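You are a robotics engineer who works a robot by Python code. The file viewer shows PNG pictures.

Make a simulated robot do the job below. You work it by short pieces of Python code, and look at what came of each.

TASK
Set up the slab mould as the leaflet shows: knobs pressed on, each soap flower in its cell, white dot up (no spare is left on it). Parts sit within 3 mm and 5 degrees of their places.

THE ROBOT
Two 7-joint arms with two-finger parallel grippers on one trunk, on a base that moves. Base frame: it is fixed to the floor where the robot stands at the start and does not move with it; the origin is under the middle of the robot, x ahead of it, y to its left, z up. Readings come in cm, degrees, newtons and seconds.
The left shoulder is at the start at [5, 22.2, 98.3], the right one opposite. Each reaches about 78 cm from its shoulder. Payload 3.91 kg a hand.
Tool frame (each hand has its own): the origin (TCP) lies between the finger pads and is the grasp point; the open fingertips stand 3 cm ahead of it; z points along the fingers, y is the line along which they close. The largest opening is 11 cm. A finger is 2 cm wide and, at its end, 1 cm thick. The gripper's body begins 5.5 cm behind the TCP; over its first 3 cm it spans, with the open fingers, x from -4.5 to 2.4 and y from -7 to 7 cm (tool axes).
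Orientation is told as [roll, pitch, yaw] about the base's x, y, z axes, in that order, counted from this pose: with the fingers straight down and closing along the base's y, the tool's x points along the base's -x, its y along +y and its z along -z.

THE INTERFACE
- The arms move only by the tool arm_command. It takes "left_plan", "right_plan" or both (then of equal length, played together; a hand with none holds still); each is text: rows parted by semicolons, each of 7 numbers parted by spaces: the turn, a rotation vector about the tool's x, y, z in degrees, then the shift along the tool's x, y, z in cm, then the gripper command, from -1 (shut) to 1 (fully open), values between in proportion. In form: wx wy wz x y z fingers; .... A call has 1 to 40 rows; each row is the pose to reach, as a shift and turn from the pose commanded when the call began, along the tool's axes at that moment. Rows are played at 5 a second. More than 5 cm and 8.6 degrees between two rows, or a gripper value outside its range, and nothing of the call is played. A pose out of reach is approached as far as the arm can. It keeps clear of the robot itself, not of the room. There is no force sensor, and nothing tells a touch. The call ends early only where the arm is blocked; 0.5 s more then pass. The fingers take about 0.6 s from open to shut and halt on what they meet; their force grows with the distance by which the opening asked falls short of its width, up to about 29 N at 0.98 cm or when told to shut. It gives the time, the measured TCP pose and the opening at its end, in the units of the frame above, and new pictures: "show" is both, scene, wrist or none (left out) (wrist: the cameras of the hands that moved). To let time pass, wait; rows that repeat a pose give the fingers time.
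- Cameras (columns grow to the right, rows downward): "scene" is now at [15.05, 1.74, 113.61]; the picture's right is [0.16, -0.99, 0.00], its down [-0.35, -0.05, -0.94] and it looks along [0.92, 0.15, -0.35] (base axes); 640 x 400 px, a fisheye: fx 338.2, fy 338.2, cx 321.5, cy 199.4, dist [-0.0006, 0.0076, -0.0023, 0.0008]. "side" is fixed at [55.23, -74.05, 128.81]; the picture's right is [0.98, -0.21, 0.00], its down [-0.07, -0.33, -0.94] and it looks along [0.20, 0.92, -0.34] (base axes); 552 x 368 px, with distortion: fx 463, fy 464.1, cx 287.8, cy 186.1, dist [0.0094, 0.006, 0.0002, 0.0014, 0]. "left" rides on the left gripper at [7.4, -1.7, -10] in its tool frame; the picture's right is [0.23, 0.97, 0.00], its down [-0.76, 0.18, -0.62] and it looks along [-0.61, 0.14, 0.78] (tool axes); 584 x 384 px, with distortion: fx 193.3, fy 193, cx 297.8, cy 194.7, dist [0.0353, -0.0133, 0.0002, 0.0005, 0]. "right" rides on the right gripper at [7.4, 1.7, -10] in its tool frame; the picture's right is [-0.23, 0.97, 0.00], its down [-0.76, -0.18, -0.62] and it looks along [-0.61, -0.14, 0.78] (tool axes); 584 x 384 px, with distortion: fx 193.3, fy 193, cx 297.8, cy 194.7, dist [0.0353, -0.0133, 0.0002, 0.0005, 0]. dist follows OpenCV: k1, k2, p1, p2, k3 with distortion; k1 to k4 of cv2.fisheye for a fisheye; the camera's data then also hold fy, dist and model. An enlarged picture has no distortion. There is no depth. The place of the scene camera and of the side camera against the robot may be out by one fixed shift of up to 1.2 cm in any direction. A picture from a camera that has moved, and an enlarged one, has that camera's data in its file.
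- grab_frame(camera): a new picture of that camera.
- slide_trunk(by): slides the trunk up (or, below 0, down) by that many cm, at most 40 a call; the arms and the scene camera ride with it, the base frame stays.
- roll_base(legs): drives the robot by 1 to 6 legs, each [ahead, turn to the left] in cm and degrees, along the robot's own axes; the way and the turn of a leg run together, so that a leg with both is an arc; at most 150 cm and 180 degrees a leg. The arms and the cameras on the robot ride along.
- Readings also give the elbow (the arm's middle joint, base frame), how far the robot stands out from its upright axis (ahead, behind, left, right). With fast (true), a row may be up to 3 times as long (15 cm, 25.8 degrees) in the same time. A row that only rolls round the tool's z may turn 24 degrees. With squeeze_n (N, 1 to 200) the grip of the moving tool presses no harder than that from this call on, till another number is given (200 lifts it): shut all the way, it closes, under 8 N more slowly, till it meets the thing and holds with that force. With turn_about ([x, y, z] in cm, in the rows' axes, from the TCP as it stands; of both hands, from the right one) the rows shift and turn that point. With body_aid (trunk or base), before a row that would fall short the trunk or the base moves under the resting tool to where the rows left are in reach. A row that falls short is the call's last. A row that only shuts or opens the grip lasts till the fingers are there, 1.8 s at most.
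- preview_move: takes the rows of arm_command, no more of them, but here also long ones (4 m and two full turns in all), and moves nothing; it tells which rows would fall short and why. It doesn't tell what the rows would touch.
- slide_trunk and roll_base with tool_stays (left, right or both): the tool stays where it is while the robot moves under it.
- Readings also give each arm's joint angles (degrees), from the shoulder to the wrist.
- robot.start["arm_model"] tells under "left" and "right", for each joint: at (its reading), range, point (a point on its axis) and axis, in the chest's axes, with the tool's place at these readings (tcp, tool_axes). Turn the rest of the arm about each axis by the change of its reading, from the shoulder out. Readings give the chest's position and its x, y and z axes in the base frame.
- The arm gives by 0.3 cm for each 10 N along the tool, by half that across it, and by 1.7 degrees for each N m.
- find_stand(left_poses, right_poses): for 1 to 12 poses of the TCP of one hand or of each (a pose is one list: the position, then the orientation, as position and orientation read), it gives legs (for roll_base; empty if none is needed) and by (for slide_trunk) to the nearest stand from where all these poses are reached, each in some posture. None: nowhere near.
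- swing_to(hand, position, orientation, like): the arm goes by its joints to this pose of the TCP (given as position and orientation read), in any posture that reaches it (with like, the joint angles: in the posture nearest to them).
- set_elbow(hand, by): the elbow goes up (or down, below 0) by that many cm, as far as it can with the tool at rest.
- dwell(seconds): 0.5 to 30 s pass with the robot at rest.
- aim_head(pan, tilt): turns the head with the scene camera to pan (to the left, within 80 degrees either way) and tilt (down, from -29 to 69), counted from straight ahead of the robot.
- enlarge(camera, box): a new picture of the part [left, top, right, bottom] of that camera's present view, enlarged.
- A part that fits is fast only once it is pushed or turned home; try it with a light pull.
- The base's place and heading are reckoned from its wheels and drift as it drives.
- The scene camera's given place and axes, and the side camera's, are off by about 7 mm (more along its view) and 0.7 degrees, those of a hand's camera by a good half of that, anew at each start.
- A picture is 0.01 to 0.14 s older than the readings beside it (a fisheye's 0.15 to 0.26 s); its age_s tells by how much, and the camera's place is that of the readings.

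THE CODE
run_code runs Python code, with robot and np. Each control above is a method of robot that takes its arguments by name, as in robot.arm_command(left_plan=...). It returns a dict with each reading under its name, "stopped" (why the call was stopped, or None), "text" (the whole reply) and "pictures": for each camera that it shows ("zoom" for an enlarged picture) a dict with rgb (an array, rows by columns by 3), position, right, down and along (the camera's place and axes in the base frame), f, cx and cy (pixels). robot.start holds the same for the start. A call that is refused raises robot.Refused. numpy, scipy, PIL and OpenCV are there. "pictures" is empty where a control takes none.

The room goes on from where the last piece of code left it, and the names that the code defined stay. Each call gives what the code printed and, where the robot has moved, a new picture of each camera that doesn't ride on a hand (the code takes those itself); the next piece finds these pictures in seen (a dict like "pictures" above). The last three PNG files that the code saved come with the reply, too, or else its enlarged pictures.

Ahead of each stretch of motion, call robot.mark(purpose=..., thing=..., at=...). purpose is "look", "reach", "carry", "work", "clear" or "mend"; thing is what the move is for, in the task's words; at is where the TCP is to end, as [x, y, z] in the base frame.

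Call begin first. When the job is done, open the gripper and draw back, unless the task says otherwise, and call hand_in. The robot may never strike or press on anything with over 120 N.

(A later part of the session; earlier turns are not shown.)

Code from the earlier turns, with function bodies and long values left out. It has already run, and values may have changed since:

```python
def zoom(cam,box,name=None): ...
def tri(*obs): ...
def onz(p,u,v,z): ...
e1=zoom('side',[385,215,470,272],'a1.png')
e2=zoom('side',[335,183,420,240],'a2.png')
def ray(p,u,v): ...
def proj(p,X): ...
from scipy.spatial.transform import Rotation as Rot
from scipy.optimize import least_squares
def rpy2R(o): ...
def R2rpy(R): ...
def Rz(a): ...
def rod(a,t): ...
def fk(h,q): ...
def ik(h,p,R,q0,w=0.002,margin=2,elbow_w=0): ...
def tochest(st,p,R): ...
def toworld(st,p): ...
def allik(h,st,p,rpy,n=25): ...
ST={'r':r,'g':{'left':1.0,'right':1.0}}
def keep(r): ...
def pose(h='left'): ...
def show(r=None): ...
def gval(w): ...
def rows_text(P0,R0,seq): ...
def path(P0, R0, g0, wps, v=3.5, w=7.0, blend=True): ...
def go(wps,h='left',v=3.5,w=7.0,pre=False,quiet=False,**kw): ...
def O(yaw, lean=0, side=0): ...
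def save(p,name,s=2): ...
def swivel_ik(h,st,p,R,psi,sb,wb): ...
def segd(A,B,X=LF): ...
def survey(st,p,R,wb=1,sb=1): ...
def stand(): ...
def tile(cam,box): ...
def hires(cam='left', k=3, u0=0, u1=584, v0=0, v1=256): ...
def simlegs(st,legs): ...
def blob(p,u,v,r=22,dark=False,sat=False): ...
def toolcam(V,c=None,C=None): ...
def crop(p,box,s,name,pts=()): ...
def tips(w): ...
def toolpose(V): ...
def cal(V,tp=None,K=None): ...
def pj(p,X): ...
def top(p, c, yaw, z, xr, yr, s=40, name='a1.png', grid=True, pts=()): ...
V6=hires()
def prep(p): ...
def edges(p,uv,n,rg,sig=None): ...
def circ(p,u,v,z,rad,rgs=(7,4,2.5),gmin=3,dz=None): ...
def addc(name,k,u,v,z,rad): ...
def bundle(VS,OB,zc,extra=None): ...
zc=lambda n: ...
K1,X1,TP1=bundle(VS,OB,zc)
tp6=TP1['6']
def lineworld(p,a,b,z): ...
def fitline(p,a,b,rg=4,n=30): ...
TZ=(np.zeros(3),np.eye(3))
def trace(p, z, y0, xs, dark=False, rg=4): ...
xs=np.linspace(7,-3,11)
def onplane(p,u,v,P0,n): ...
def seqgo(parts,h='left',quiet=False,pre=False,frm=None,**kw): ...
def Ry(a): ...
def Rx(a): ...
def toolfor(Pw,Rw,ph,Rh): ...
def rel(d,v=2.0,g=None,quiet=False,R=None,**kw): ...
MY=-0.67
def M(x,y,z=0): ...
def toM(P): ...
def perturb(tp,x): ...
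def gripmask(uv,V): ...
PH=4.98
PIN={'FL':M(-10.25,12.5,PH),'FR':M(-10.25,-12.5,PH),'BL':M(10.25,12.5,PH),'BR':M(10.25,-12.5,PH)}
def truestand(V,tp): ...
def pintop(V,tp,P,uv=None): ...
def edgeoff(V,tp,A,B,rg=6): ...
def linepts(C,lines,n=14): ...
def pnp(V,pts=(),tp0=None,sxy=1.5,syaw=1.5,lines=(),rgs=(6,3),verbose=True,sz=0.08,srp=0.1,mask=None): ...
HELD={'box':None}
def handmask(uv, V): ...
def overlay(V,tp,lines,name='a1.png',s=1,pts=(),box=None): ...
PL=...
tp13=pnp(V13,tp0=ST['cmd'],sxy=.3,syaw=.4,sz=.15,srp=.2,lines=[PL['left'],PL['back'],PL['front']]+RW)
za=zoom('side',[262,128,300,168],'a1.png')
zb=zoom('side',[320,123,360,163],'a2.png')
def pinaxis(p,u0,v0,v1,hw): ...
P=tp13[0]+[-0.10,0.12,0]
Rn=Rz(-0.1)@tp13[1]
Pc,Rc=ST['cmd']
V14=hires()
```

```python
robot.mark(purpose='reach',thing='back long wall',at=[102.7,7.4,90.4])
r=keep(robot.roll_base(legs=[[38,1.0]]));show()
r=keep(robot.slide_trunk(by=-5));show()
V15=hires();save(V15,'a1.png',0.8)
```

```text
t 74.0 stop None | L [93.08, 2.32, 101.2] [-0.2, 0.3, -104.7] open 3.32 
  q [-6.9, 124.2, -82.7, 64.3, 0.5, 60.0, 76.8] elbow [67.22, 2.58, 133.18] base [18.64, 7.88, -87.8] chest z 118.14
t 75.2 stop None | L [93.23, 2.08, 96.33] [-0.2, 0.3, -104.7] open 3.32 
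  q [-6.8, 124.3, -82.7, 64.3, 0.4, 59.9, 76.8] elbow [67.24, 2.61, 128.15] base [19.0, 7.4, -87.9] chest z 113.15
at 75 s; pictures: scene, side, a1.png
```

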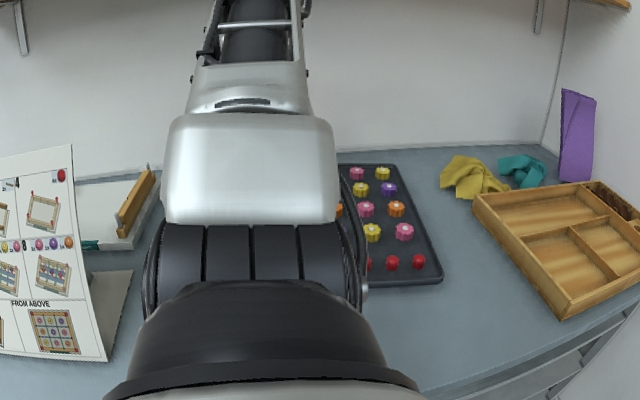

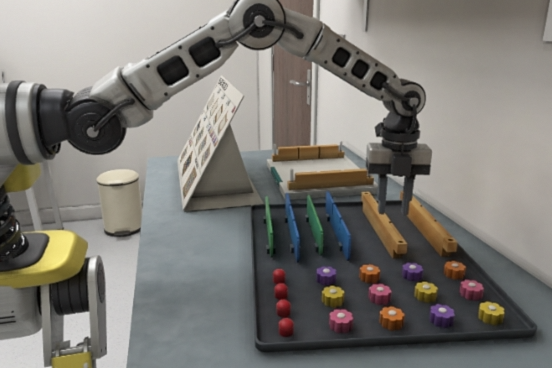

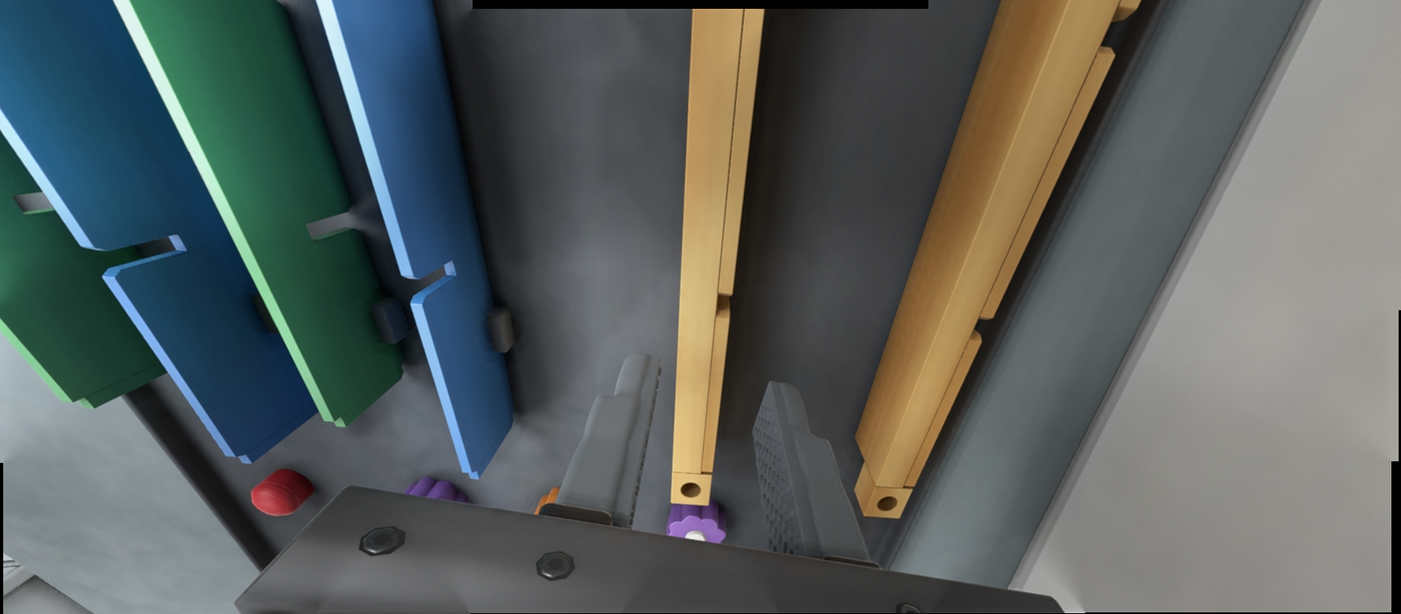

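```python
TO=(X1['h2L']+X1['h2R'])/2;TO[2]=86.25;TY=-6.52
def Tp(x,y,z=0): return TO+Rz(TY)@np.array([x,y,z],float)
def toT(P): return Rz(-TY)@(np.asarray(P)-TO)
print({k:toT(v) for k,v in X1.items()})
def wl(x0,y0=0): return [(Tp(x0+s,y0-11,4),Tp(x0+s,y0+11,4)) for s in (-.9,.9)]
C=cal(V15)
pts=[(X1['h2R'],circ(C,863,612,90.25,.455)[0],0.3),(X1['h4R'],circ(C,1110,629,90.25,.455)[0],0.3),(Tp(0.9,-3.58,4),(916,369),1.5),(Tp(9.28+0.9,-3.6,4),(1242,398),1.5),(Tp(9.28+0.9,3.56,4),(1393,66),3)]
tp15=pnp(V15,pts,lines=wl(0)+wl(9.28));ts=truestand(V15,tp15);print(ts,ST['r']['chest position'])
overlay(V15,tp15,wl(0)+wl(9.28),pts=[p[0] for p in pts],s=0.8,box=(700,0,1500,700))
for tilt in (8,10,12):
    Rg=Rot.from_rotvec(-tilt*Rz(TY)@[0,1,0],degrees=True).as_matrix()@O(270+TY)
    Gp=Tp(9.28,0,1.5)-1.0*2.9*Rg[:,2];W=Gp-19*Rg[:,2];S=toworld(ts,[5,22.22,0]);print(tilt,Rg[:,2],Gp,np.linalg.norm(W-S),survey(ts,Gp,Rg))
```

```text
{'f11': array([-14.46 , -17.907,   2.003]), 'f12': array([-14.474, -24.178,   2.003]), 'f21': array([ -6.999, -17.923,   2.003]), 'f22': array([ -6.995, -24.198,   2.003]), 'f31': array([  0.465, -17.935,   2.003]), 'h1L': array([-4.624, 10.281,  2.001]), 'h1R': array([ -4.633, -10.26 ,   2.001]), 'h2L': array([ 0.006, 12.501,  3.997]), 'h2R': array([ -0.006, -12.501,   3.997]), 'h3R': array([  4.646, -10.279,   2.001]), 'h4L': array([ 9.272, 12.491,  3.997]), 'h4R': array([  9.279, -12.527,   3.997])}
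 lines 9:0.2 9:-0.1 9:-0.1 8:0.1
 pts [ 0.1 -0.3  0.   0.1 -0.3  0.2 -0.9  0.9  0.9 -0.6] shift [-0.012  0.331 -0.005  0.032 -0.037  0.085] -> M [  3.313 -42.98    8.127] [  -0.254    0.328 -103.944]
(np.float64(18.98), np.float64(7.62), np.float64(-87.81), np.float64(113.15)) [19.08, 7.7, 113.15]
8 [ 0.138 -0.016 -0.99 ] [102.358   7.42   90.622] 58.627972326226455 psi -40..90  best c 23.1 Ez 113 q [  33.   94. -123.   13.    2.   72.   79.]
10 [ 0.173 -0.02  -0.985] [102.259   7.432  90.606] 57.89552554631452 psi -50..90  best c 23.2 Ez 116 q [  13.  100. -103.   27.    2.   63.   78.]
12 [ 0.207 -0.024 -0.978] [102.16    7.443  90.587] 57.170276278738356 psi -50..90  best c 23.4 Ez 118 q [  10.  103. -100.   34.    3.   57.   78.]
at 75 s; pictures: a1.png
```

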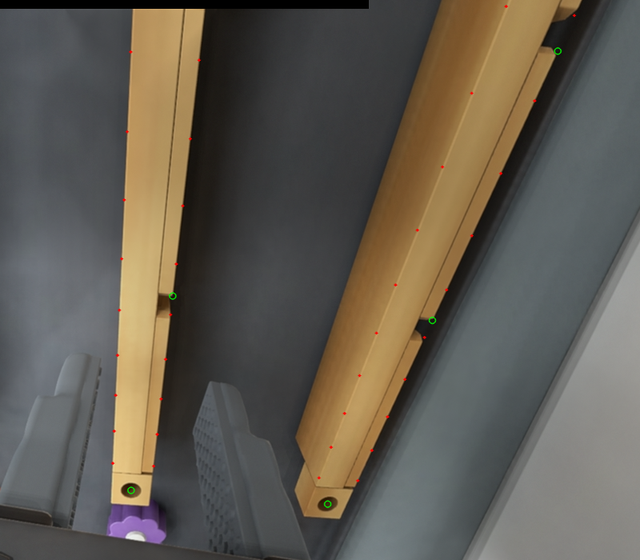

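```python
def tiltR(yaw,tilt,about):
    # tool turned so that its fingers point toward the horizontal direction 'about'
    return Rot.from_rotvec(-tilt*Rz(about)@[0,1,0],degrees=True).as_matrix()@O(yaw)
Rg=tiltR(270+TY,10,TY);G=Tp(9.28+0.03,0,0.16)-4.7*Rg[:,2];print(G)
r=seqgo([('m',[(G-Rg[:,2]*6.5+[-2,-1,0],Rg,gval(4.2)),(G-Rg[:,2]*4.2,Rg,None)],3.0)],frm=tp15)
V16=hires()
tp16=pnp(V16,tp0=ST['cmd'],sxy=.3,syaw=.4,sz=.15,srp=.2,lines=wl(0)+wl(9.28));print(toT(tp16[0]),toT(ST['cmd'][0]))
_=top(cal(V16,tp16),Tp(9.28,0),TY,90.25,(-3.5,3.5),(-8,10),s=50,pts=[(x,y) for x in (-.9,.9) for y in (-4.38,-3.58,0,3.58,4.38)])
a=zoom('side',[380,150,480,270],'a2.png')
```

```text
[101.978   7.464  91.039]
t 77.0 stop None | L [101.12, 7.16, 95.11] [9.7, 0.0, -96.3] open 4.15 
  q [1.3, 109.9, -94.9, 39.0, 5.8, 61.5, 77.4] elbow [70.15, 5.33, 121.64] base [19.0, 7.4, -87.9] chest z 113.15
 lines 6:0.7 7:-0.9 9:-0.1 8:0.3
 pts [] shift [-0.128  0.013 -0.042 -0.042  0.068  0.161] -> M [ 11.171 -37.831   6.983] [  9.937  -0.05  -95.689]
[ 7.636 -0.001  8.883] [ 7.765 -0.     8.925]
at 77 s; pictures: scene, side, a1.png, a2.png
```

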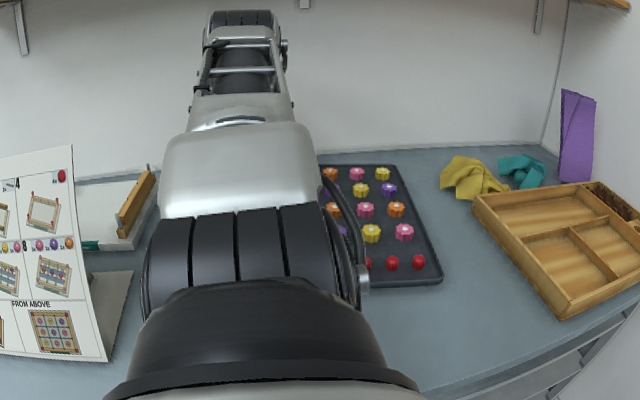

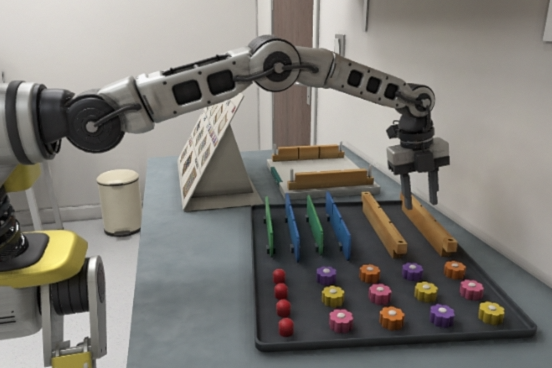

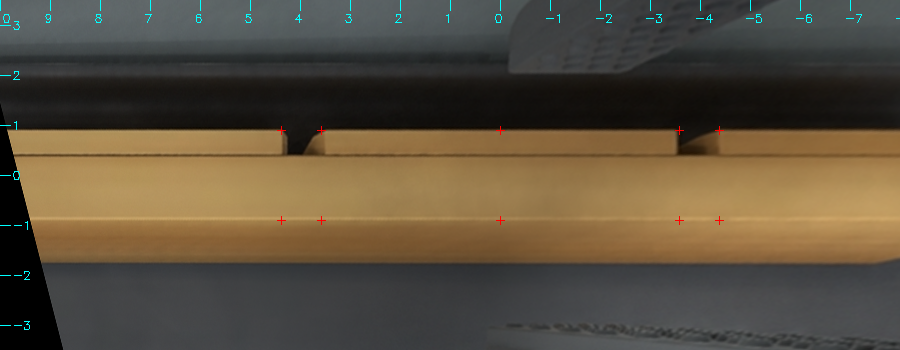

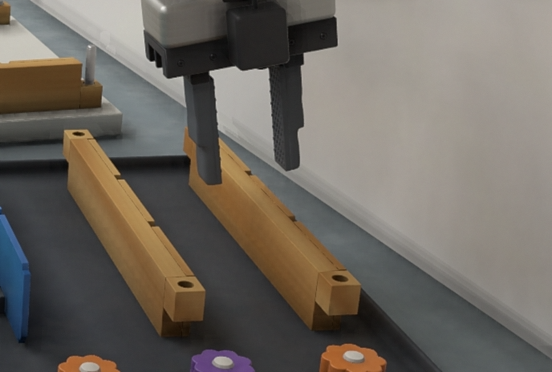

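```python
r=seqgo([('m',[(G,Rg,None)],2.0),('g',gval(2.6),2),('g',-1,2)],frm=tp16)
V17=hires(u0=195,u1=390)
robot.mark(purpose='carry',thing='back long wall',at=list(M(9.8,0,6.5)))
r=seqgo([('m',[(G+[-0.8,0,6],None,None),([96,7,101],tiltR(225,4,0),None),([93,7,102],O(180),None),([94,7,102],tiltR(135,3,0),None),([96.5,7,101],tiltR(90,6,0),None)],3.5,8)],frm=ST['cmd'])
V18=hires(u0=195,u1=390)
for V in (V17,V18):
    Ct=cal(V,TZ);print(trace(Ct,0.6,0.9,xs),'\n',trace(Ct,0.6,0.4,xs,True),'\n',trace(Ct,0.6,-0.9,xs))
_=top(Ct,(0,0),0,0.6,(-5,9),(-2,2),s=50,pts=[(x,y) for x in (-3.58,3.58,4.38) for y in (-.9,.4,.9)])
```

```text
t 79.7 stop None | L [102.02, 7.06, 90.98] [10.1, -0.2, -96.8] open 1.76 
  q [2.3, 102.2, -96.2, 31.9, 6.6, 60.6, 76.9] elbow [70.94, 5.19, 117.51] base [19.0, 7.4, -87.9] chest z 113.15
t 85.4 stop None | L [96.55, 6.59, 101.09] [-6.0, -0.1, 89.7] open 0.0 
  q [31.4, 124.0, -83.3, 56.0, -40.2, 68.8, -75.6] elbow [66.91, 12.26, 126.02] base [19.01, 7.4, -87.9] chest z 113.15
[0.852 0.861 0.865 0.844 0.878 0.878 0.877 0.875 0.883 0.904 0.912] 
 [0.345 0.353 0.359 0.419 0.372 0.379 0.383 0.391 0.393 0.398 0.405] 
 [-0.944 -0.938 -0.932 -0.929 -0.921 -0.916 -0.907 -0.811 -0.807 -0.951 -0.981]
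[0.881 0.929 0.923 0.824 0.98  0.907 0.875 0.807 0.871 0.889 0.898] 
 [0.462 0.467 0.471 0.475 0.479 0.483 0.324 0.492 0.304 0.318 0.504] 
 [-0.934 -0.926 -0.905 -0.844 -0.858 -0.981 -0.985 -0.874 -0.9   -0.997 -1.001]
at 85 s; pictures: scene, side, a1.png
```

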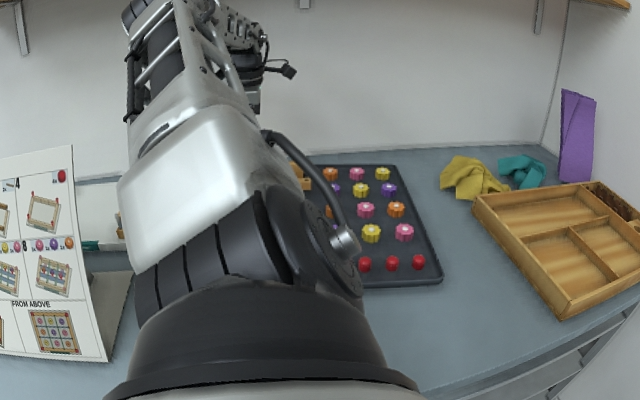

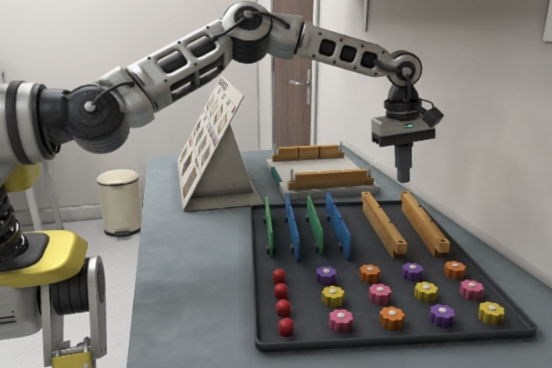

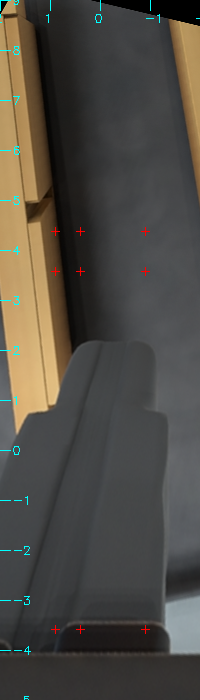

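```python
V19=hires();save(V19,'a1.png',0.8);save(V17,'a2.png',0.8)
a=zoom('side',[340,175,470,270],'a3.png')
```

```text
at 85 s; pictures: a1.png, a2.png, a3.png
```

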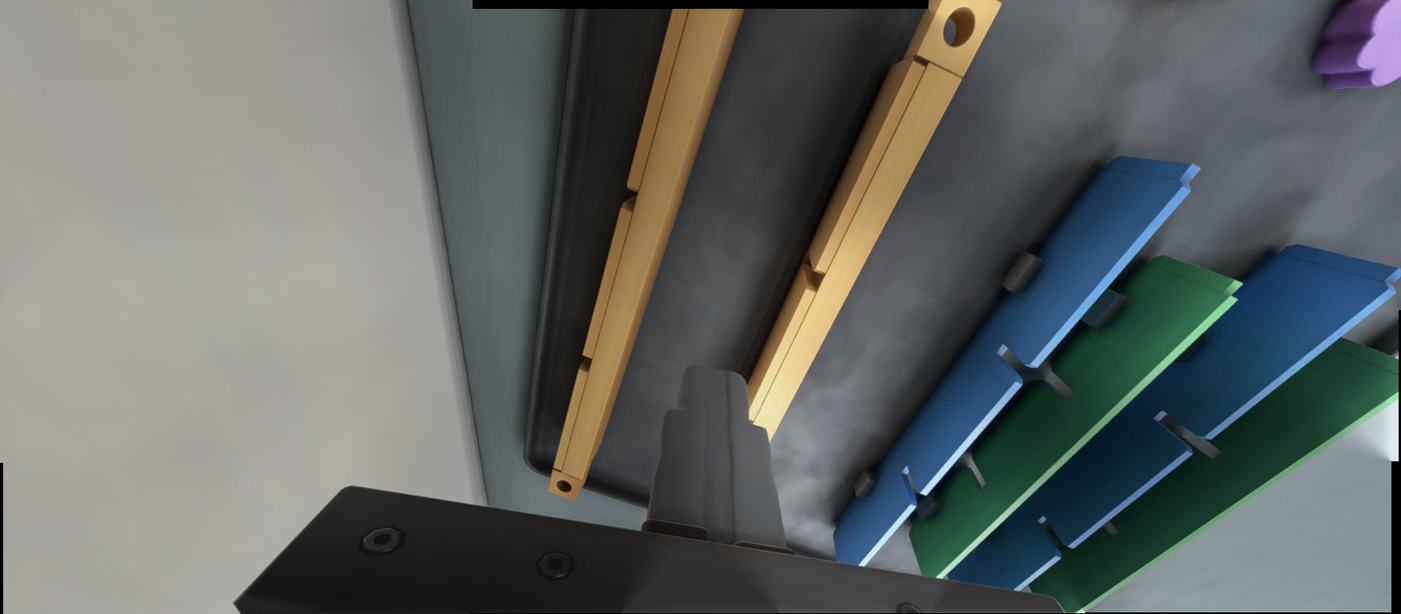

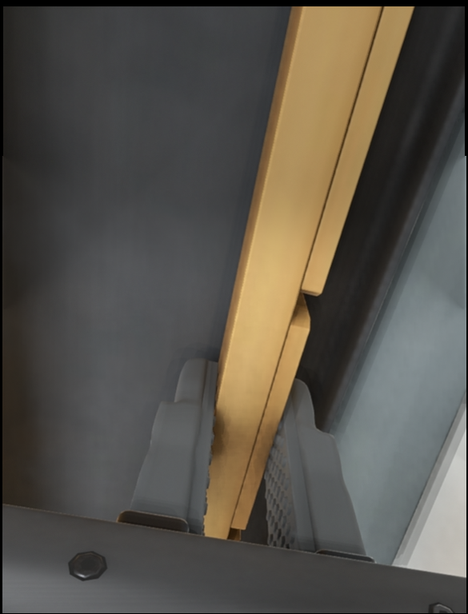

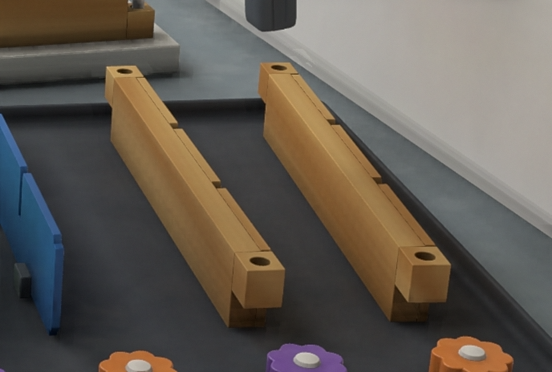

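```python
C=cal(V19)
pts=[(X1['h2R'],circ(C,1199,33,90.25,.455)[0],0.5),(Tp(0.9,-4.38,4),(1011,333),2.5)]
tp19=pnp(V19,pts,tp0=ST['cmd'],sxy=.3,syaw=.4,sz=.15,srp=.2,lines=[(Tp(s,-11,4),Tp(s,5,4)) for s in (-.9,.9)])
C=cal(V19,tp19);hL=onz(C,*circ(C,704,608,90.25,.455)[0],90.25);print(toT(hL))
for a,b in (((928,15),(730,580)),((838,15),(788,228)),((776,262),(730,440))):
    A,B,an=lineworld(C,*fitline(C,a,b,rg=5),90.25);print(toT(A),toT(B))
_=top(C,Tp(8,0),TY,90.25,(-2.5,2.5),(-10,14),s=50,pts=[(x,y) for x in (-.9,.9) for y in (-4.38,-3.58,0,3.58,4.38)])
```

```text
lines 12:0.0 10:-0.6
 pts [0.  0.1 2.2 0.5] shift [ 0.179 -0.08  -0.052 -0.004 -0.014 -0.121] -> M [  6.733 -38.523  12.798] [-6.014  0.004 90.549]
[ 9.224 12.335  4.   ]
[  6.615 -10.579   4.   ] [ 8.336 10.103  4.   ]
[ 8.867 -9.81   4.   ] [ 9.165 -4.626  4.   ]
[ 9.225 -3.575  4.   ] [9.611 3.165 4.   ]
at 85 s; pictures: a1.png
```

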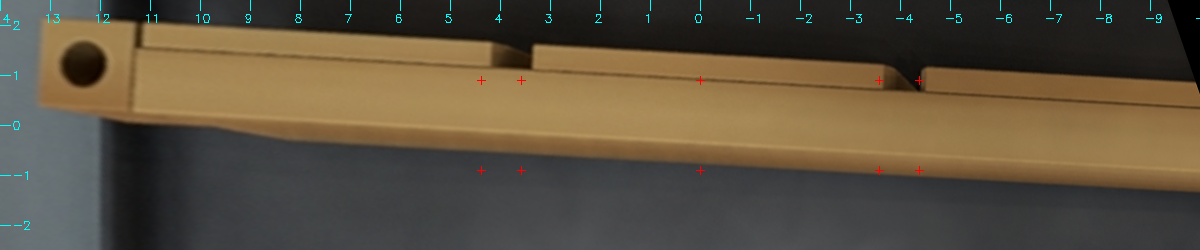

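```python
wy=TY-3.3;Rg=tiltR(90+wy,8,wy);G=Tp(8.53,-0.15,0.125)-3.7*Rg[:,2];print(G,survey(ts,G,Rg))
robot.mark(purpose='mend',thing='back long wall',at=list(G))
r=seqgo([('m',[(G-Rg[:,2]*6.5,Rg,gval(4.0))],3.0),('m',[(G,Rg,None)],2.2),('g',-1,1)],frm=tp19)
V20=hires(u0=195,u1=390)
r=seqgo([('m',[(G+[-0.3,0,2.0],Rg,None)],0.8)],frm=ST['cmd'])
V21=hires(u0=195,u1=390)
for V in (V20,V21):
    Ct=cal(V,TZ);print(trace(Ct,-0.3,0.9,xs),'\n',trace(Ct,-0.3,-0.4,xs,True))
_=top(Ct,(0,0),0,-0.3,(-5,9),(-2,2),s=50,pts=[(x,y) for x in (-3.58,3.58,4.38) for y in (-.9,-.4,.9)])
a=zoom('side',[380,150,480,270],'a2.png')
```

```text
[101.489   7.398  90.039] psi -50..90  best c 23.1 Ez 116 q [  13.  100. -103.   28.    2.   64. -105.]
t 88.0 stop None | L [101.42, 7.09, 89.99] [-7.7, 0.2, 80.2] open 1.78 
  q [48.8, 102.6, -107.1, 30.0, -32.7, 65.2, -95.8] elbow [70.99, 8.56, 115.87] base [19.0, 7.4, -87.9] chest z 113.15
t 89.5 stop None | L [101.06, 7.09, 92.09] [-7.7, 0.2, 80.2] open 1.78 
  q [44.5, 106.1, -99.2, 34.1, -36.6, 66.1, -93.7] elbow [70.51, 9.36, 117.18] base [19.0, 7.4, -87.9] chest z 113.15
[0.856 0.863 0.869 0.877 0.886 0.894 0.895 0.937 0.929 0.924 0.931] 
 [-0.424 -0.42  -0.41  -0.469 -0.398 -0.39  -0.38  -0.377 -0.367 -0.36  -0.497]
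[0.86  0.866 0.872 0.878 0.889 0.894 0.896 0.907 0.935 0.92  0.929] 
 [-0.421 -0.414 -0.406 -0.469 -0.396 -0.39  -0.378 -0.374 -0.371 -0.365 -0.497]
at 89 s; pictures: scene, side, a1.png, a2.png
```

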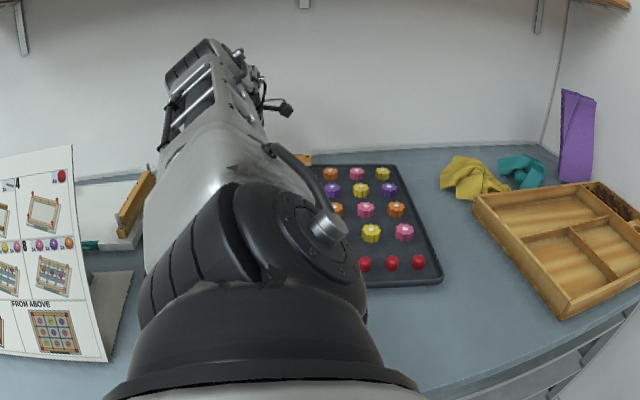

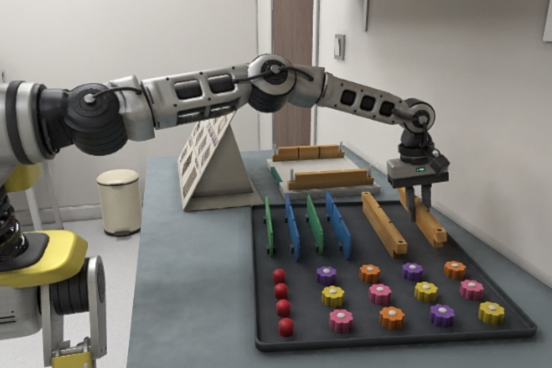

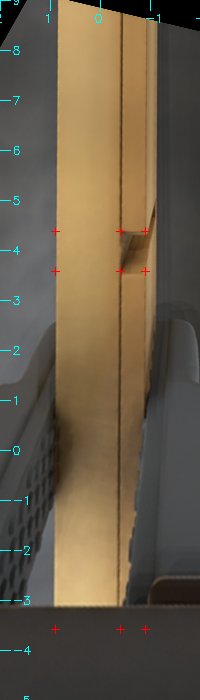

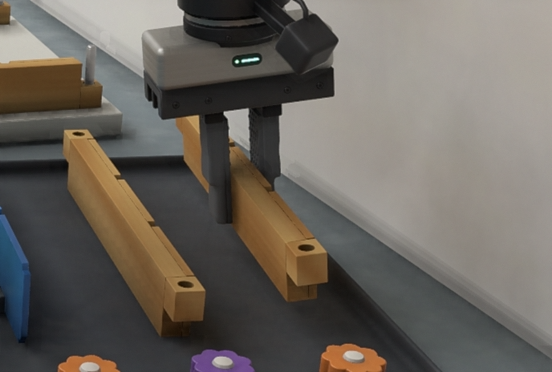

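```python
robot.mark(purpose='carry',thing='back long wall',at=list(M(9.8,0,6.0)))
r=seqgo([('m',[(G+[-2,0,6.5],tiltR(90+wy,6,wy),None),([96,7,97.5],tiltR(120,3,0),None),([94.5,7,98],tiltR(175,2,0),None)],1.6,5)],frm=ST['cmd'])
V22=hires(u0=195,u1=390);Ct=cal(V22,TZ);print(trace(Ct,-0.3,0.9,xs),'\n',trace(Ct,-0.3,-0.4,xs,True))
if r['left_opening']>1.5:
    r=seqgo([('m',[([95,6,98.5],tiltR(225,4,0),None),([96.5,5,99],tiltR(269,7,0),None)],1.6,6)],frm=ST['cmd'])
    V22=hires(u0=195,u1=390);Ct=cal(V22,TZ);print(trace(Ct,-0.3,0.9,xs),'\n',trace(Ct,-0.3,-0.4,xs,True))
a=zoom('side',[360,150,470,250],'a2.png')
```

```text
t 94.5 stop None | L [94.5, 6.8, 98.08] [-0.2, 2.1, 174.9] open 1.78 
  q [18.2, 124.5, -89.3, 61.3, -21.1, 62.8, 2.1] elbow [66.85, 9.36, 127.45] base [19.0, 7.4, -87.9] chest z 113.15
[0.864 0.871 0.876 0.885 0.884 0.893 0.884 0.879 0.885 0.912 0.915] 
 [-0.424 -0.418 -0.413 -0.469 -0.405 -0.396 -0.39  -0.387 -0.384 -0.381 -0.497]
t 98.6 stop None | L [96.45, 4.8, 99.13] [7.1, 0.1, -91.1] open 1.78 
  q [-4.2, 124.7, -88.5, 59.7, 3.8, 58.0, 85.6] elbow [67.15, 3.67, 128.36] base [19.0, 7.4, -87.9] chest z 113.15
[0.852 0.86  0.865 0.869 0.873 0.886 0.883 0.873 0.872 0.903 0.912] 
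 [-0.427 -0.423 -0.419 -0.469 -0.407 -0.406 -0.4   -0.396 -0.396 -0.4   -0.497]
at 99 s; pictures: scene, side, a2.png
```

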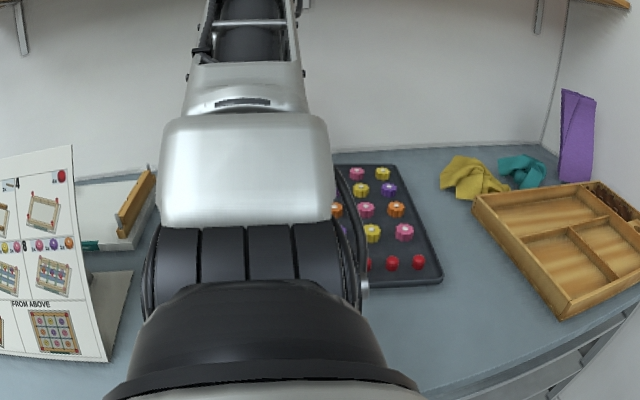

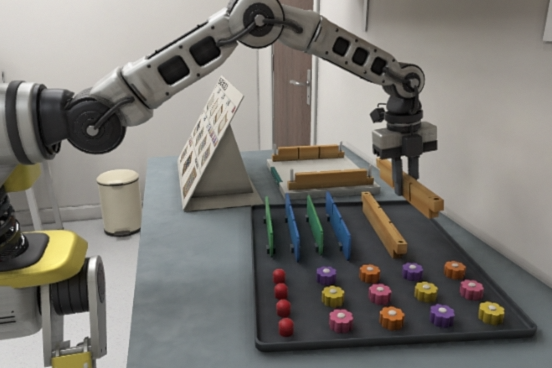

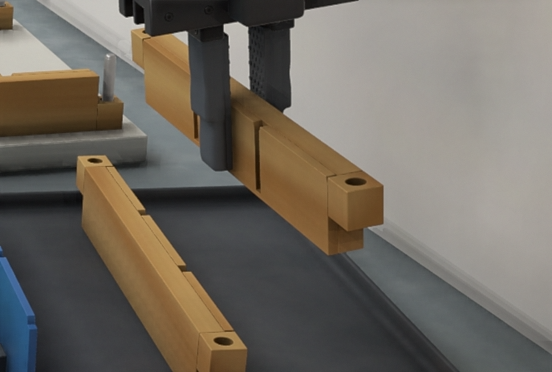

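```python
r=keep(robot.slide_trunk(by=5.0))
r=keep(robot.roll_base(legs=[[-38,-0.9]]));show()
V23=hires();save(V23,'a1.png',0.8)
Ct=cal(V23,TZ);print(trace(Ct,-0.3,0.9,xs),'\n',trace(Ct,-0.3,-0.4,xs,True))
```

```text
t 106.4 stop stopped in leg 1: the robot was blocked (the scanner: something stands in the base's way); the commanded pose is now the measured one | L [95.31, 34.19, 104.06] [7.0, 0.1, -92.2] open 1.78 
  q [-5.1, 124.8, -88.7, 59.6, 5.0, 58.2, 85.0] elbow [66.45, 33.56, 133.3] base [18.32, 38.5, -88.5] chest z 117.98
[0.854 0.861 0.899 0.929 0.868 0.886 0.88  0.873 0.871 0.904 0.91 ] 
 [-0.424 -0.418 -0.416 -0.469 -0.405 -0.402 -0.396 -0.396 -0.407 -0.402 -0.497]
at 106 s; pictures: scene, side, a1.png
```

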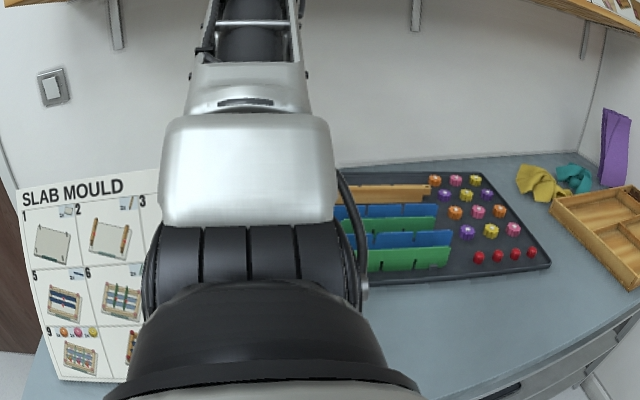

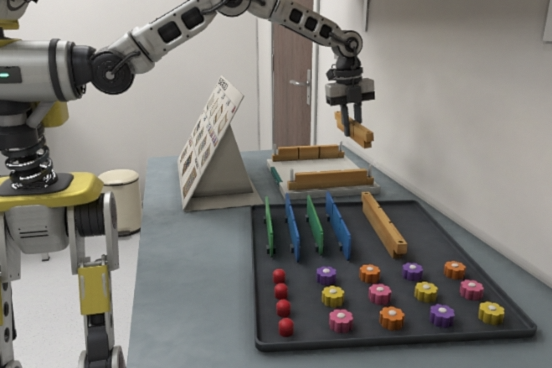

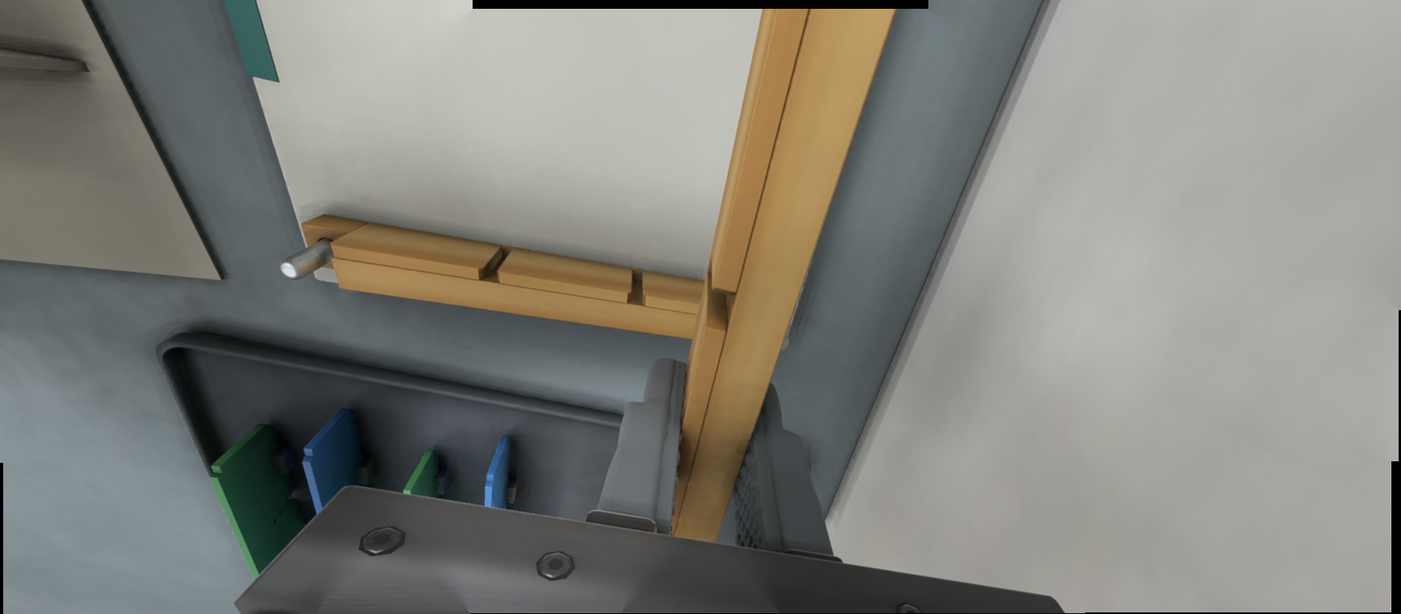

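```python
HELD['box']=((-13.4,13.4),(-.9,.9),(-0.3,3.8))
RW=[(M(-9,-11.6,0),M(9,-11.6,0)),(M(-9,-13.4,4),M(9,-13.4,4))]
LW=[(M(-9,11.6,0),M(9,11.6,0)),(M(-9,13.4,4),M(9,13.4,4))]
tp23=pnp(V23,[(PIN['FR'],(361,337)),(M(-3.6,-12.1,4),(599,350),3)],lines=RW+[PL['front']]);ts=truestand(V23,tp23);print(ts,ST['r']['chest position'])
for st in (ts,(ts[0]-0.35,ts[1]+7,-87.0,118),(ts[0]-0.35,ts[1]+7,-89,118)):
  for tilt in (7,8,9,10):
    Rg=tiltR(270+MY,tilt,MY);Gp=M(10.25,0,PH-0.8)-1.75*Rg[:,2];W=Gp-19*Rg[:,2];S=toworld(st,[5,22.22,0]);print(np.round(st,1),tilt,round(np.linalg.norm(W-S),2),survey(st,Gp,Rg))
```

```text
lines 12:0.6 11:-0.8 4:0.2
 pts [ 0.1 -0.1 -0.2  0. ] shift [ 0.041 -0.165  0.045  0.037  0.008  0.034] -> M [  5.164 -11.387  15.969] [  6.942   0.165 -91.511]
(np.float64(18.36), np.float64(38.29), np.float64(-88.47), np.float64(117.98)) [18.18, 38.49, 117.98]
[ 18.4  38.3 -88.5 118. ] 7 58.78 far
[ 18.4  38.3 -88.5 118. ] 8 58.43 none
[ 18.4  38.3 -88.5 118. ] 9 58.09 none
[ 18.4  38.3 -88.5 118. ] 10 57.75 none
[ 18.   45.3 -87.  118. ] 7 58.02 none
[ 18.   45.3 -87.  118. ] 8 57.66 psi -5..5  best c 7.6 Ez 121 q [  6.  99. -96.  29.   1.  62.  85.]
[ 18.   45.3 -87.  118. ] 9 57.31 psi -30..30  best c 8.3 Ez 122 q [  5. 101. -95.  33.   1.  59.  85.]
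[ 18.   45.3 -87.  118. ] 10 56.96 psi -40..40  best c 8.9 Ez 122 q [  5. 102. -95.  36.   1.  57.  85.]
[ 18.   45.3 -89.  118. ] 7 58.22 none
[ 18.   45.3 -89.  118. ] 8 57.87 none
[ 18.   45.3 -89.  118. ] 9 57.52 psi -20..20  best c 7.9 Ez 121 q [  20.  101. -111.   31.    1.   60.   84.]
[ 18.   45.3 -89.  118. ] 10 57.17 psi -35..35  best c 8.6 Ez 122 q [  18.  102. -108.   34.    1.   57.   84.]
at 106 s; pictures: none, as the robot has not moved
```

```python
r=keep(robot.roll_base(legs=[[0,1.6],[-7,0]]));show()
V24=hires()
off=tp23[0]-toolpose(V23)[0];tpo=toolpose(V24)
tp24=pnp(V24,tp0=(tpo[0]+off,tpo[1]),sxy=.5,syaw=.5,lines=RW+[PL['front']],rgs=(10,5,3));ts=truestand(V24,tp24);print(ts)
overlay(V24,tp24,RW+[PL['front']],pts=PIN.values(),s=0.8)
Ct=cal(V24,TZ);print(trace(Ct,-0.3,0.9,xs),'\n',trace(Ct,-0.3,-0.4,xs,True))
_=top(Ct,(0,0),0,-0.2,(-5,9),(-2,2),s=60,name='a2.png',pts=[(x,y) for x in (-3.58,3.58,4.38) for y in (-.9,-.4,.9)])
a=zoom('side',[290,95,390,175],'a3.png');SZ24=a
```

```text
t 108.1 stop None | L [95.09, 43.55, 104.03] [7.1, 0.1, -90.6] open 1.78 
  q [-5.1, 124.7, -88.7, 59.6, 5.0, 58.2, 85.0] elbow [65.85, 41.59, 133.15] base [17.77, 45.58, -87.1] chest z 118.0
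 lines 9:0.7 8:-1.0 9:0.2
 pts [] shift [ 0.042 -0.288  0.042 -0.013  0.017 -0.263] -> M [ 4.815 -2.361 15.943] [  7.029   0.109 -90.238]
(np.float64(17.86), np.float64(45.48), np.float64(-87.36), np.float64(118.0))
[0.874 0.88  0.884 0.889 0.893 0.887 0.879 0.876 0.945 0.917 0.907] 
 [-0.42  -0.417 -0.414 -0.469 -0.405 -0.402 -0.394 -0.394 -0.4   -0.402 -0.497]
at 108 s; pictures: scene, side, a1.png, a2.png, a3.png
```

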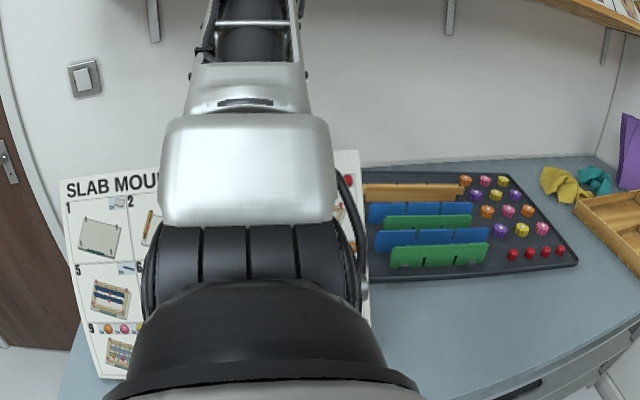

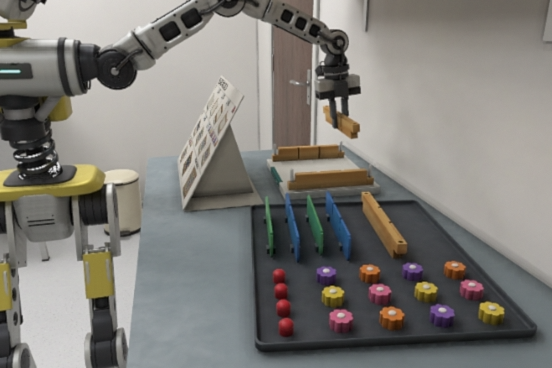

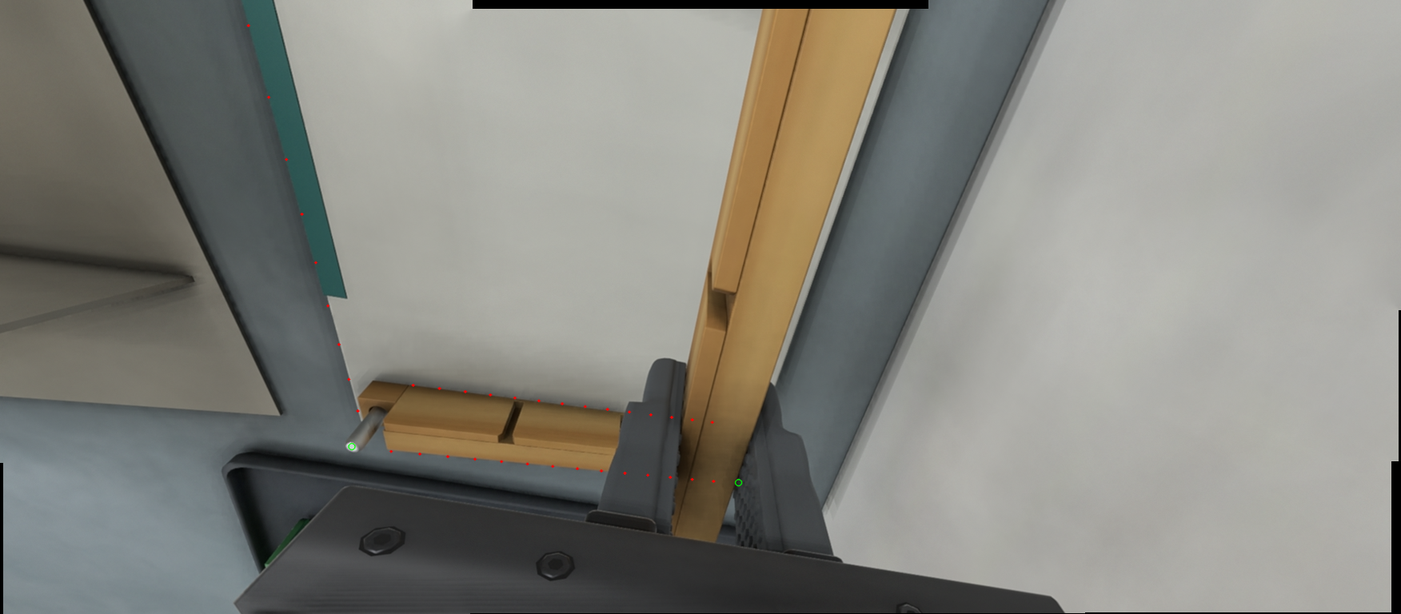

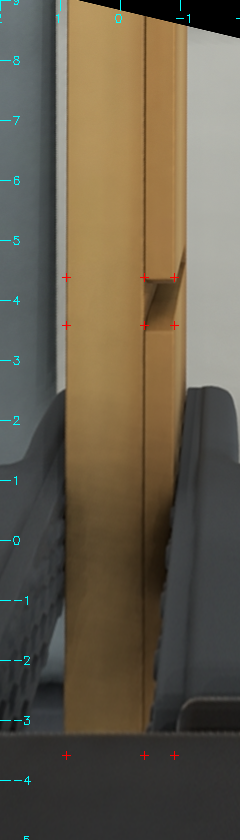

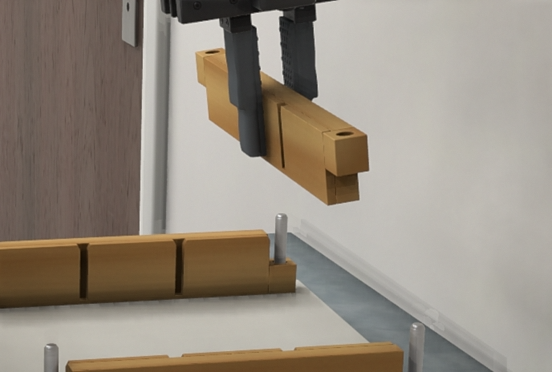

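```python
phB=np.array([0.0,0.0,1.72]);RhB=Rz(-0.24)
RwB=tiltR(270+MY,8,MY)
Pt,Rt=toolfor(M(10.25,0,PH+0.55),RwB,phB,RhB);print(Pt)
r=seqgo([('m',[(Pt+[-0.2,0,3.2],Rt,None)],1.6),('m',[(Pt,Rt,None)],1.0)],frm=tp24)
V25=hires()
tp25=pnp(V25,tp0=ST['cmd'],sxy=.3,syaw=.4,sz=.15,srp=.2,lines=RW+[PL['front'],PL['back']])
overlay(V25,tp25,RW+[PL['front'],PL['back']],pts=PIN.values(),s=0.8)
print('lug',toM(tp25[0]+tp25[1]@phB))
SZ25=zoom('side',[315,115,395,190],'a2.png');a=zoom('side',[170,20,330,130],'a3.png')
```

```text
[100.407  45.402  95.383]
t 111.4 stop None | L [100.35, 45.88, 95.24] [7.8, 0.1, -90.6] open 1.78 
  q [-1.3, 100.1, -94.0, 28.3, 6.4, 64.2, 83.6] elbow [69.84, 43.29, 121.33] base [17.77, 45.62, -87.1] chest z 118.0
 lines 3:-0.1 - 2:0.0 -
 pts [] shift [-0.059 -0.107  0.046 -0.023  0.034  0.043] -> M [ 9.952 -0.107  7.279] [  7.966   0.009 -90.194]
lug [10.191 -0.108  5.576]
at 111 s; pictures: scene, side, a1.png, a2.png, a3.png
```

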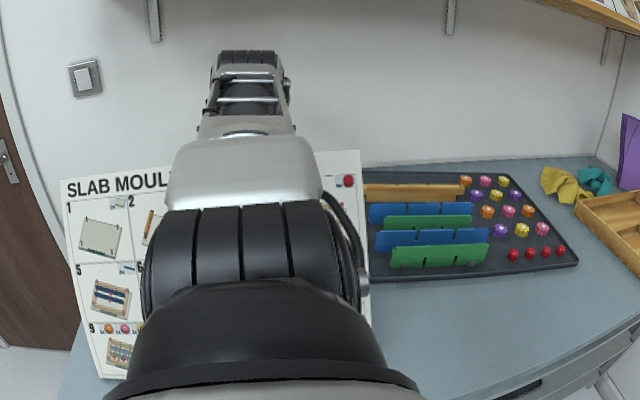

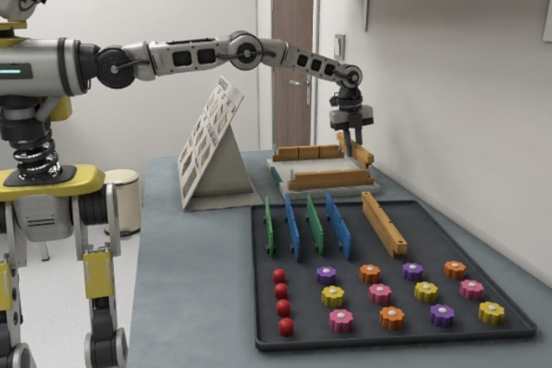

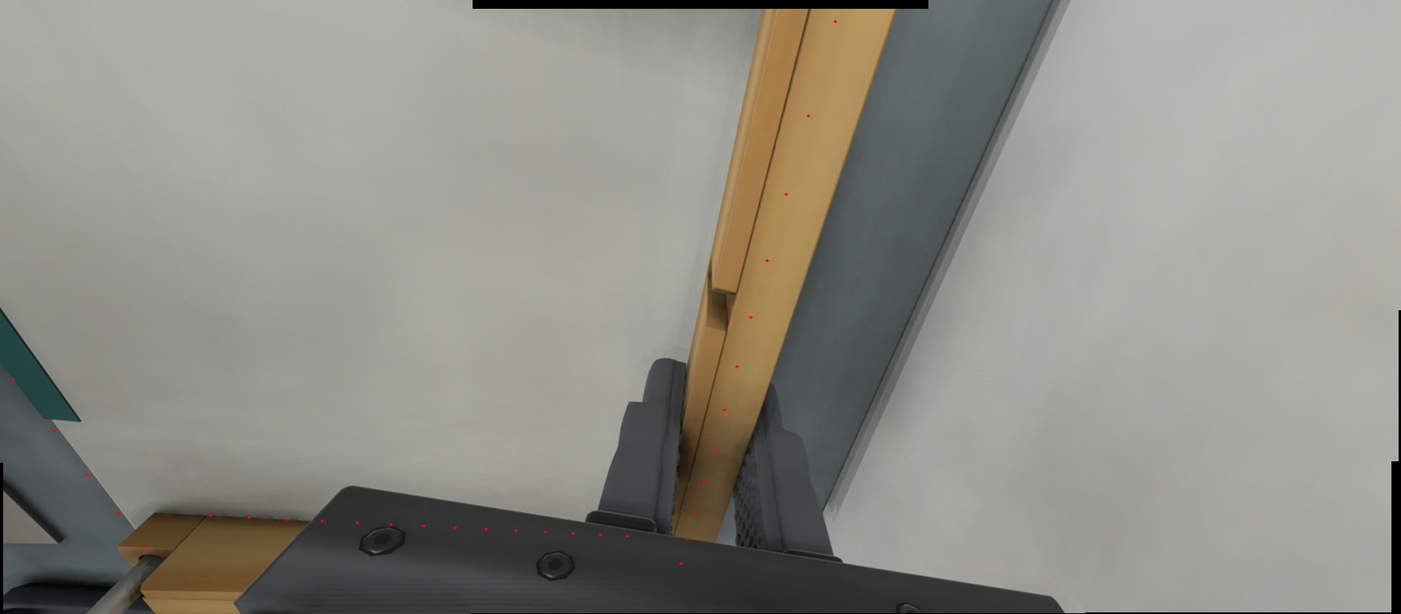

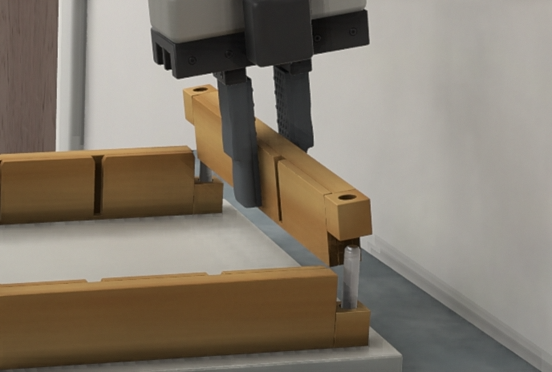

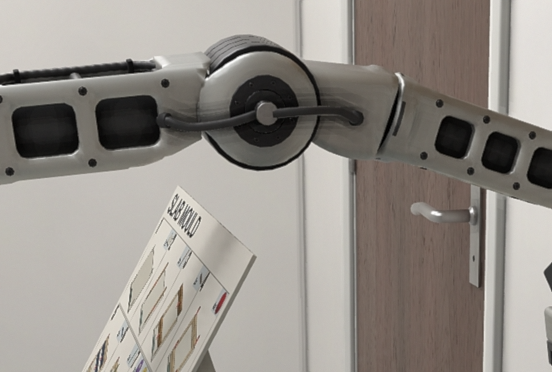

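```python
q1=zoom('side',[352,145,388,185],'a1.png');q2=zoom('side',[328,125,364,160],'a2.png');q3=zoom('side',[265,138,305,178],'a3.png')
for z_,k in ((q1,'BR'),(q2,'BL'),(q3,'FR'),(q3,'FL')): print(k,pj(z_,PIN[k]))
```

```text
BR [276.628 192.901]
BL [214.861 180.168]
FR [344.942 305.116]
FL [179.168  69.576]
at 111 s; pictures: a1.png, a2.png, a3.png
```

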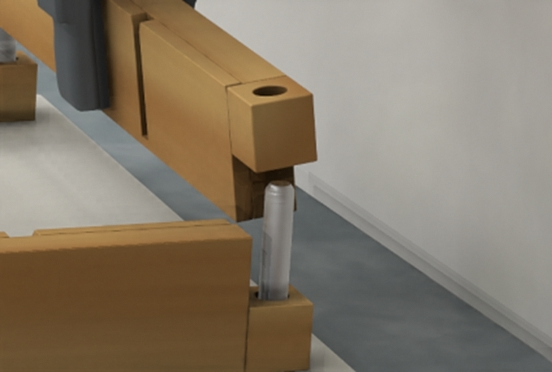

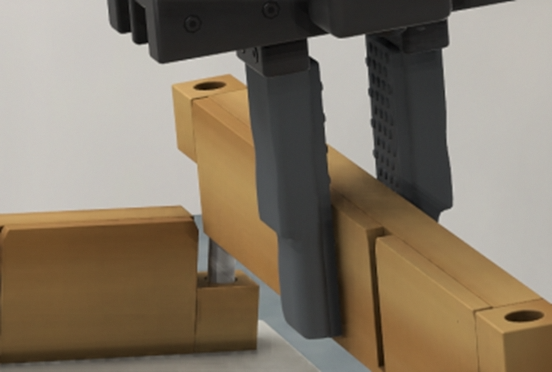

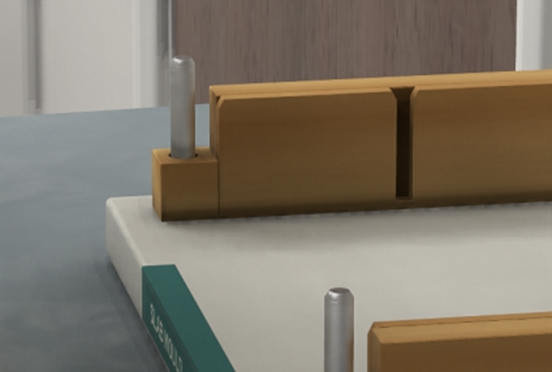

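```python
zf=zoom('side',[385,228,425,262]);Cs=zf
SP=[(q1,PIN['BR'],(280,184)),(q3,PIN['FR'],(339.5,290.5)),(q3,PIN['FL'],(182.5,57.5)),(zb,PIN['BL'],(287,168.7)),
    (e1,X1['h2R'],(102,175)),(e2,X1['h2L'],(203,67.5)),(e1,X1['f31'],(180.5,335))]
def scal(p,x):
    R=Rot.from_rotvec(x[3:6],degrees=True).as_matrix();q=dict(p);q.update(position=p['position']+x[:3],right=R@p['right'],down=R@p['down'],along=R@p['along']);return q
s=least_squares(lambda x:np.r_[np.concatenate([(pj(scal(p,x),X)-uv)/1.0 for p,X,uv in SP]),x[:3]/1.5,x[3:]/1.5],np.zeros(6));SC=s.x;print(SC,s.fun[:14])
Cq1=scal(q1,SC);Cq2=scal(q2,SC)
def hole(tp,sgn,z=-0.28,ph=phB,Rh=RhB,L=12.5): return tp[0]+tp[1]@(np.array([ph[0],ph[1],0])+Rh@[sgn*L,0,z])
for Cq,sg,uv in ((Cq1,-1,(269,91)),(Cq2,1,(210,86.5))):
    H=hole(tp25,sg);m=circ(Cq,*uv,H[2],.455,rgs=(4,2))[0];print(toM(H),'pred',pj(Cq,H),'seen',m,'at that y:',toM(onplane(Cq,*m,H,[0,1,0])),'at that z:',toM(onz(Cq,*m,H[2])))
print('lug bottoms model',toM(hole(tp25,-1,1.72)),toM(hole(tp25,1,1.72)))
C25=cal(V25,tp25);print('label corner V25',toM(onz(C25,101,527,88.17)),'V24',toM(onz(cal(V24,tp24),433,372,88.17)),'V14/V6',toM(onz(cal(V6,tp6),685,575.5,88.17)))
```

```text
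[ 1.406  0.349 -0.995  0.131 -0.252  0.669] [ 0.017  0.31  -0.01   0.27   0.05  -0.128 -0.077 -0.097  0.848 -0.191 -0.178 -0.475 -0.643  0.158]
[  9.923 -12.607   7.562] pred [276.077  95.117] seen [267.027  90.945] at that y: [  9.654 -12.61    7.69 ] at that z: [  9.822 -12.182   7.562]
[ 9.904 12.393  7.551] pred [218.568  84.95 ] seen [205.993  85.763] at that y: [ 9.53  12.388  7.539] at that z: [ 9.514 12.336  7.551]
lug bottoms model [ 10.2   -12.608   5.581] [10.181 12.392  5.571]
label corner V25 [-11.166  -6.912   0.02 ] V24 [-11.31   -6.862   0.02 ] V14/V6 [-11.285  -7.001   0.02 ]
at 111 s; pictures: 436_zoom.png
```

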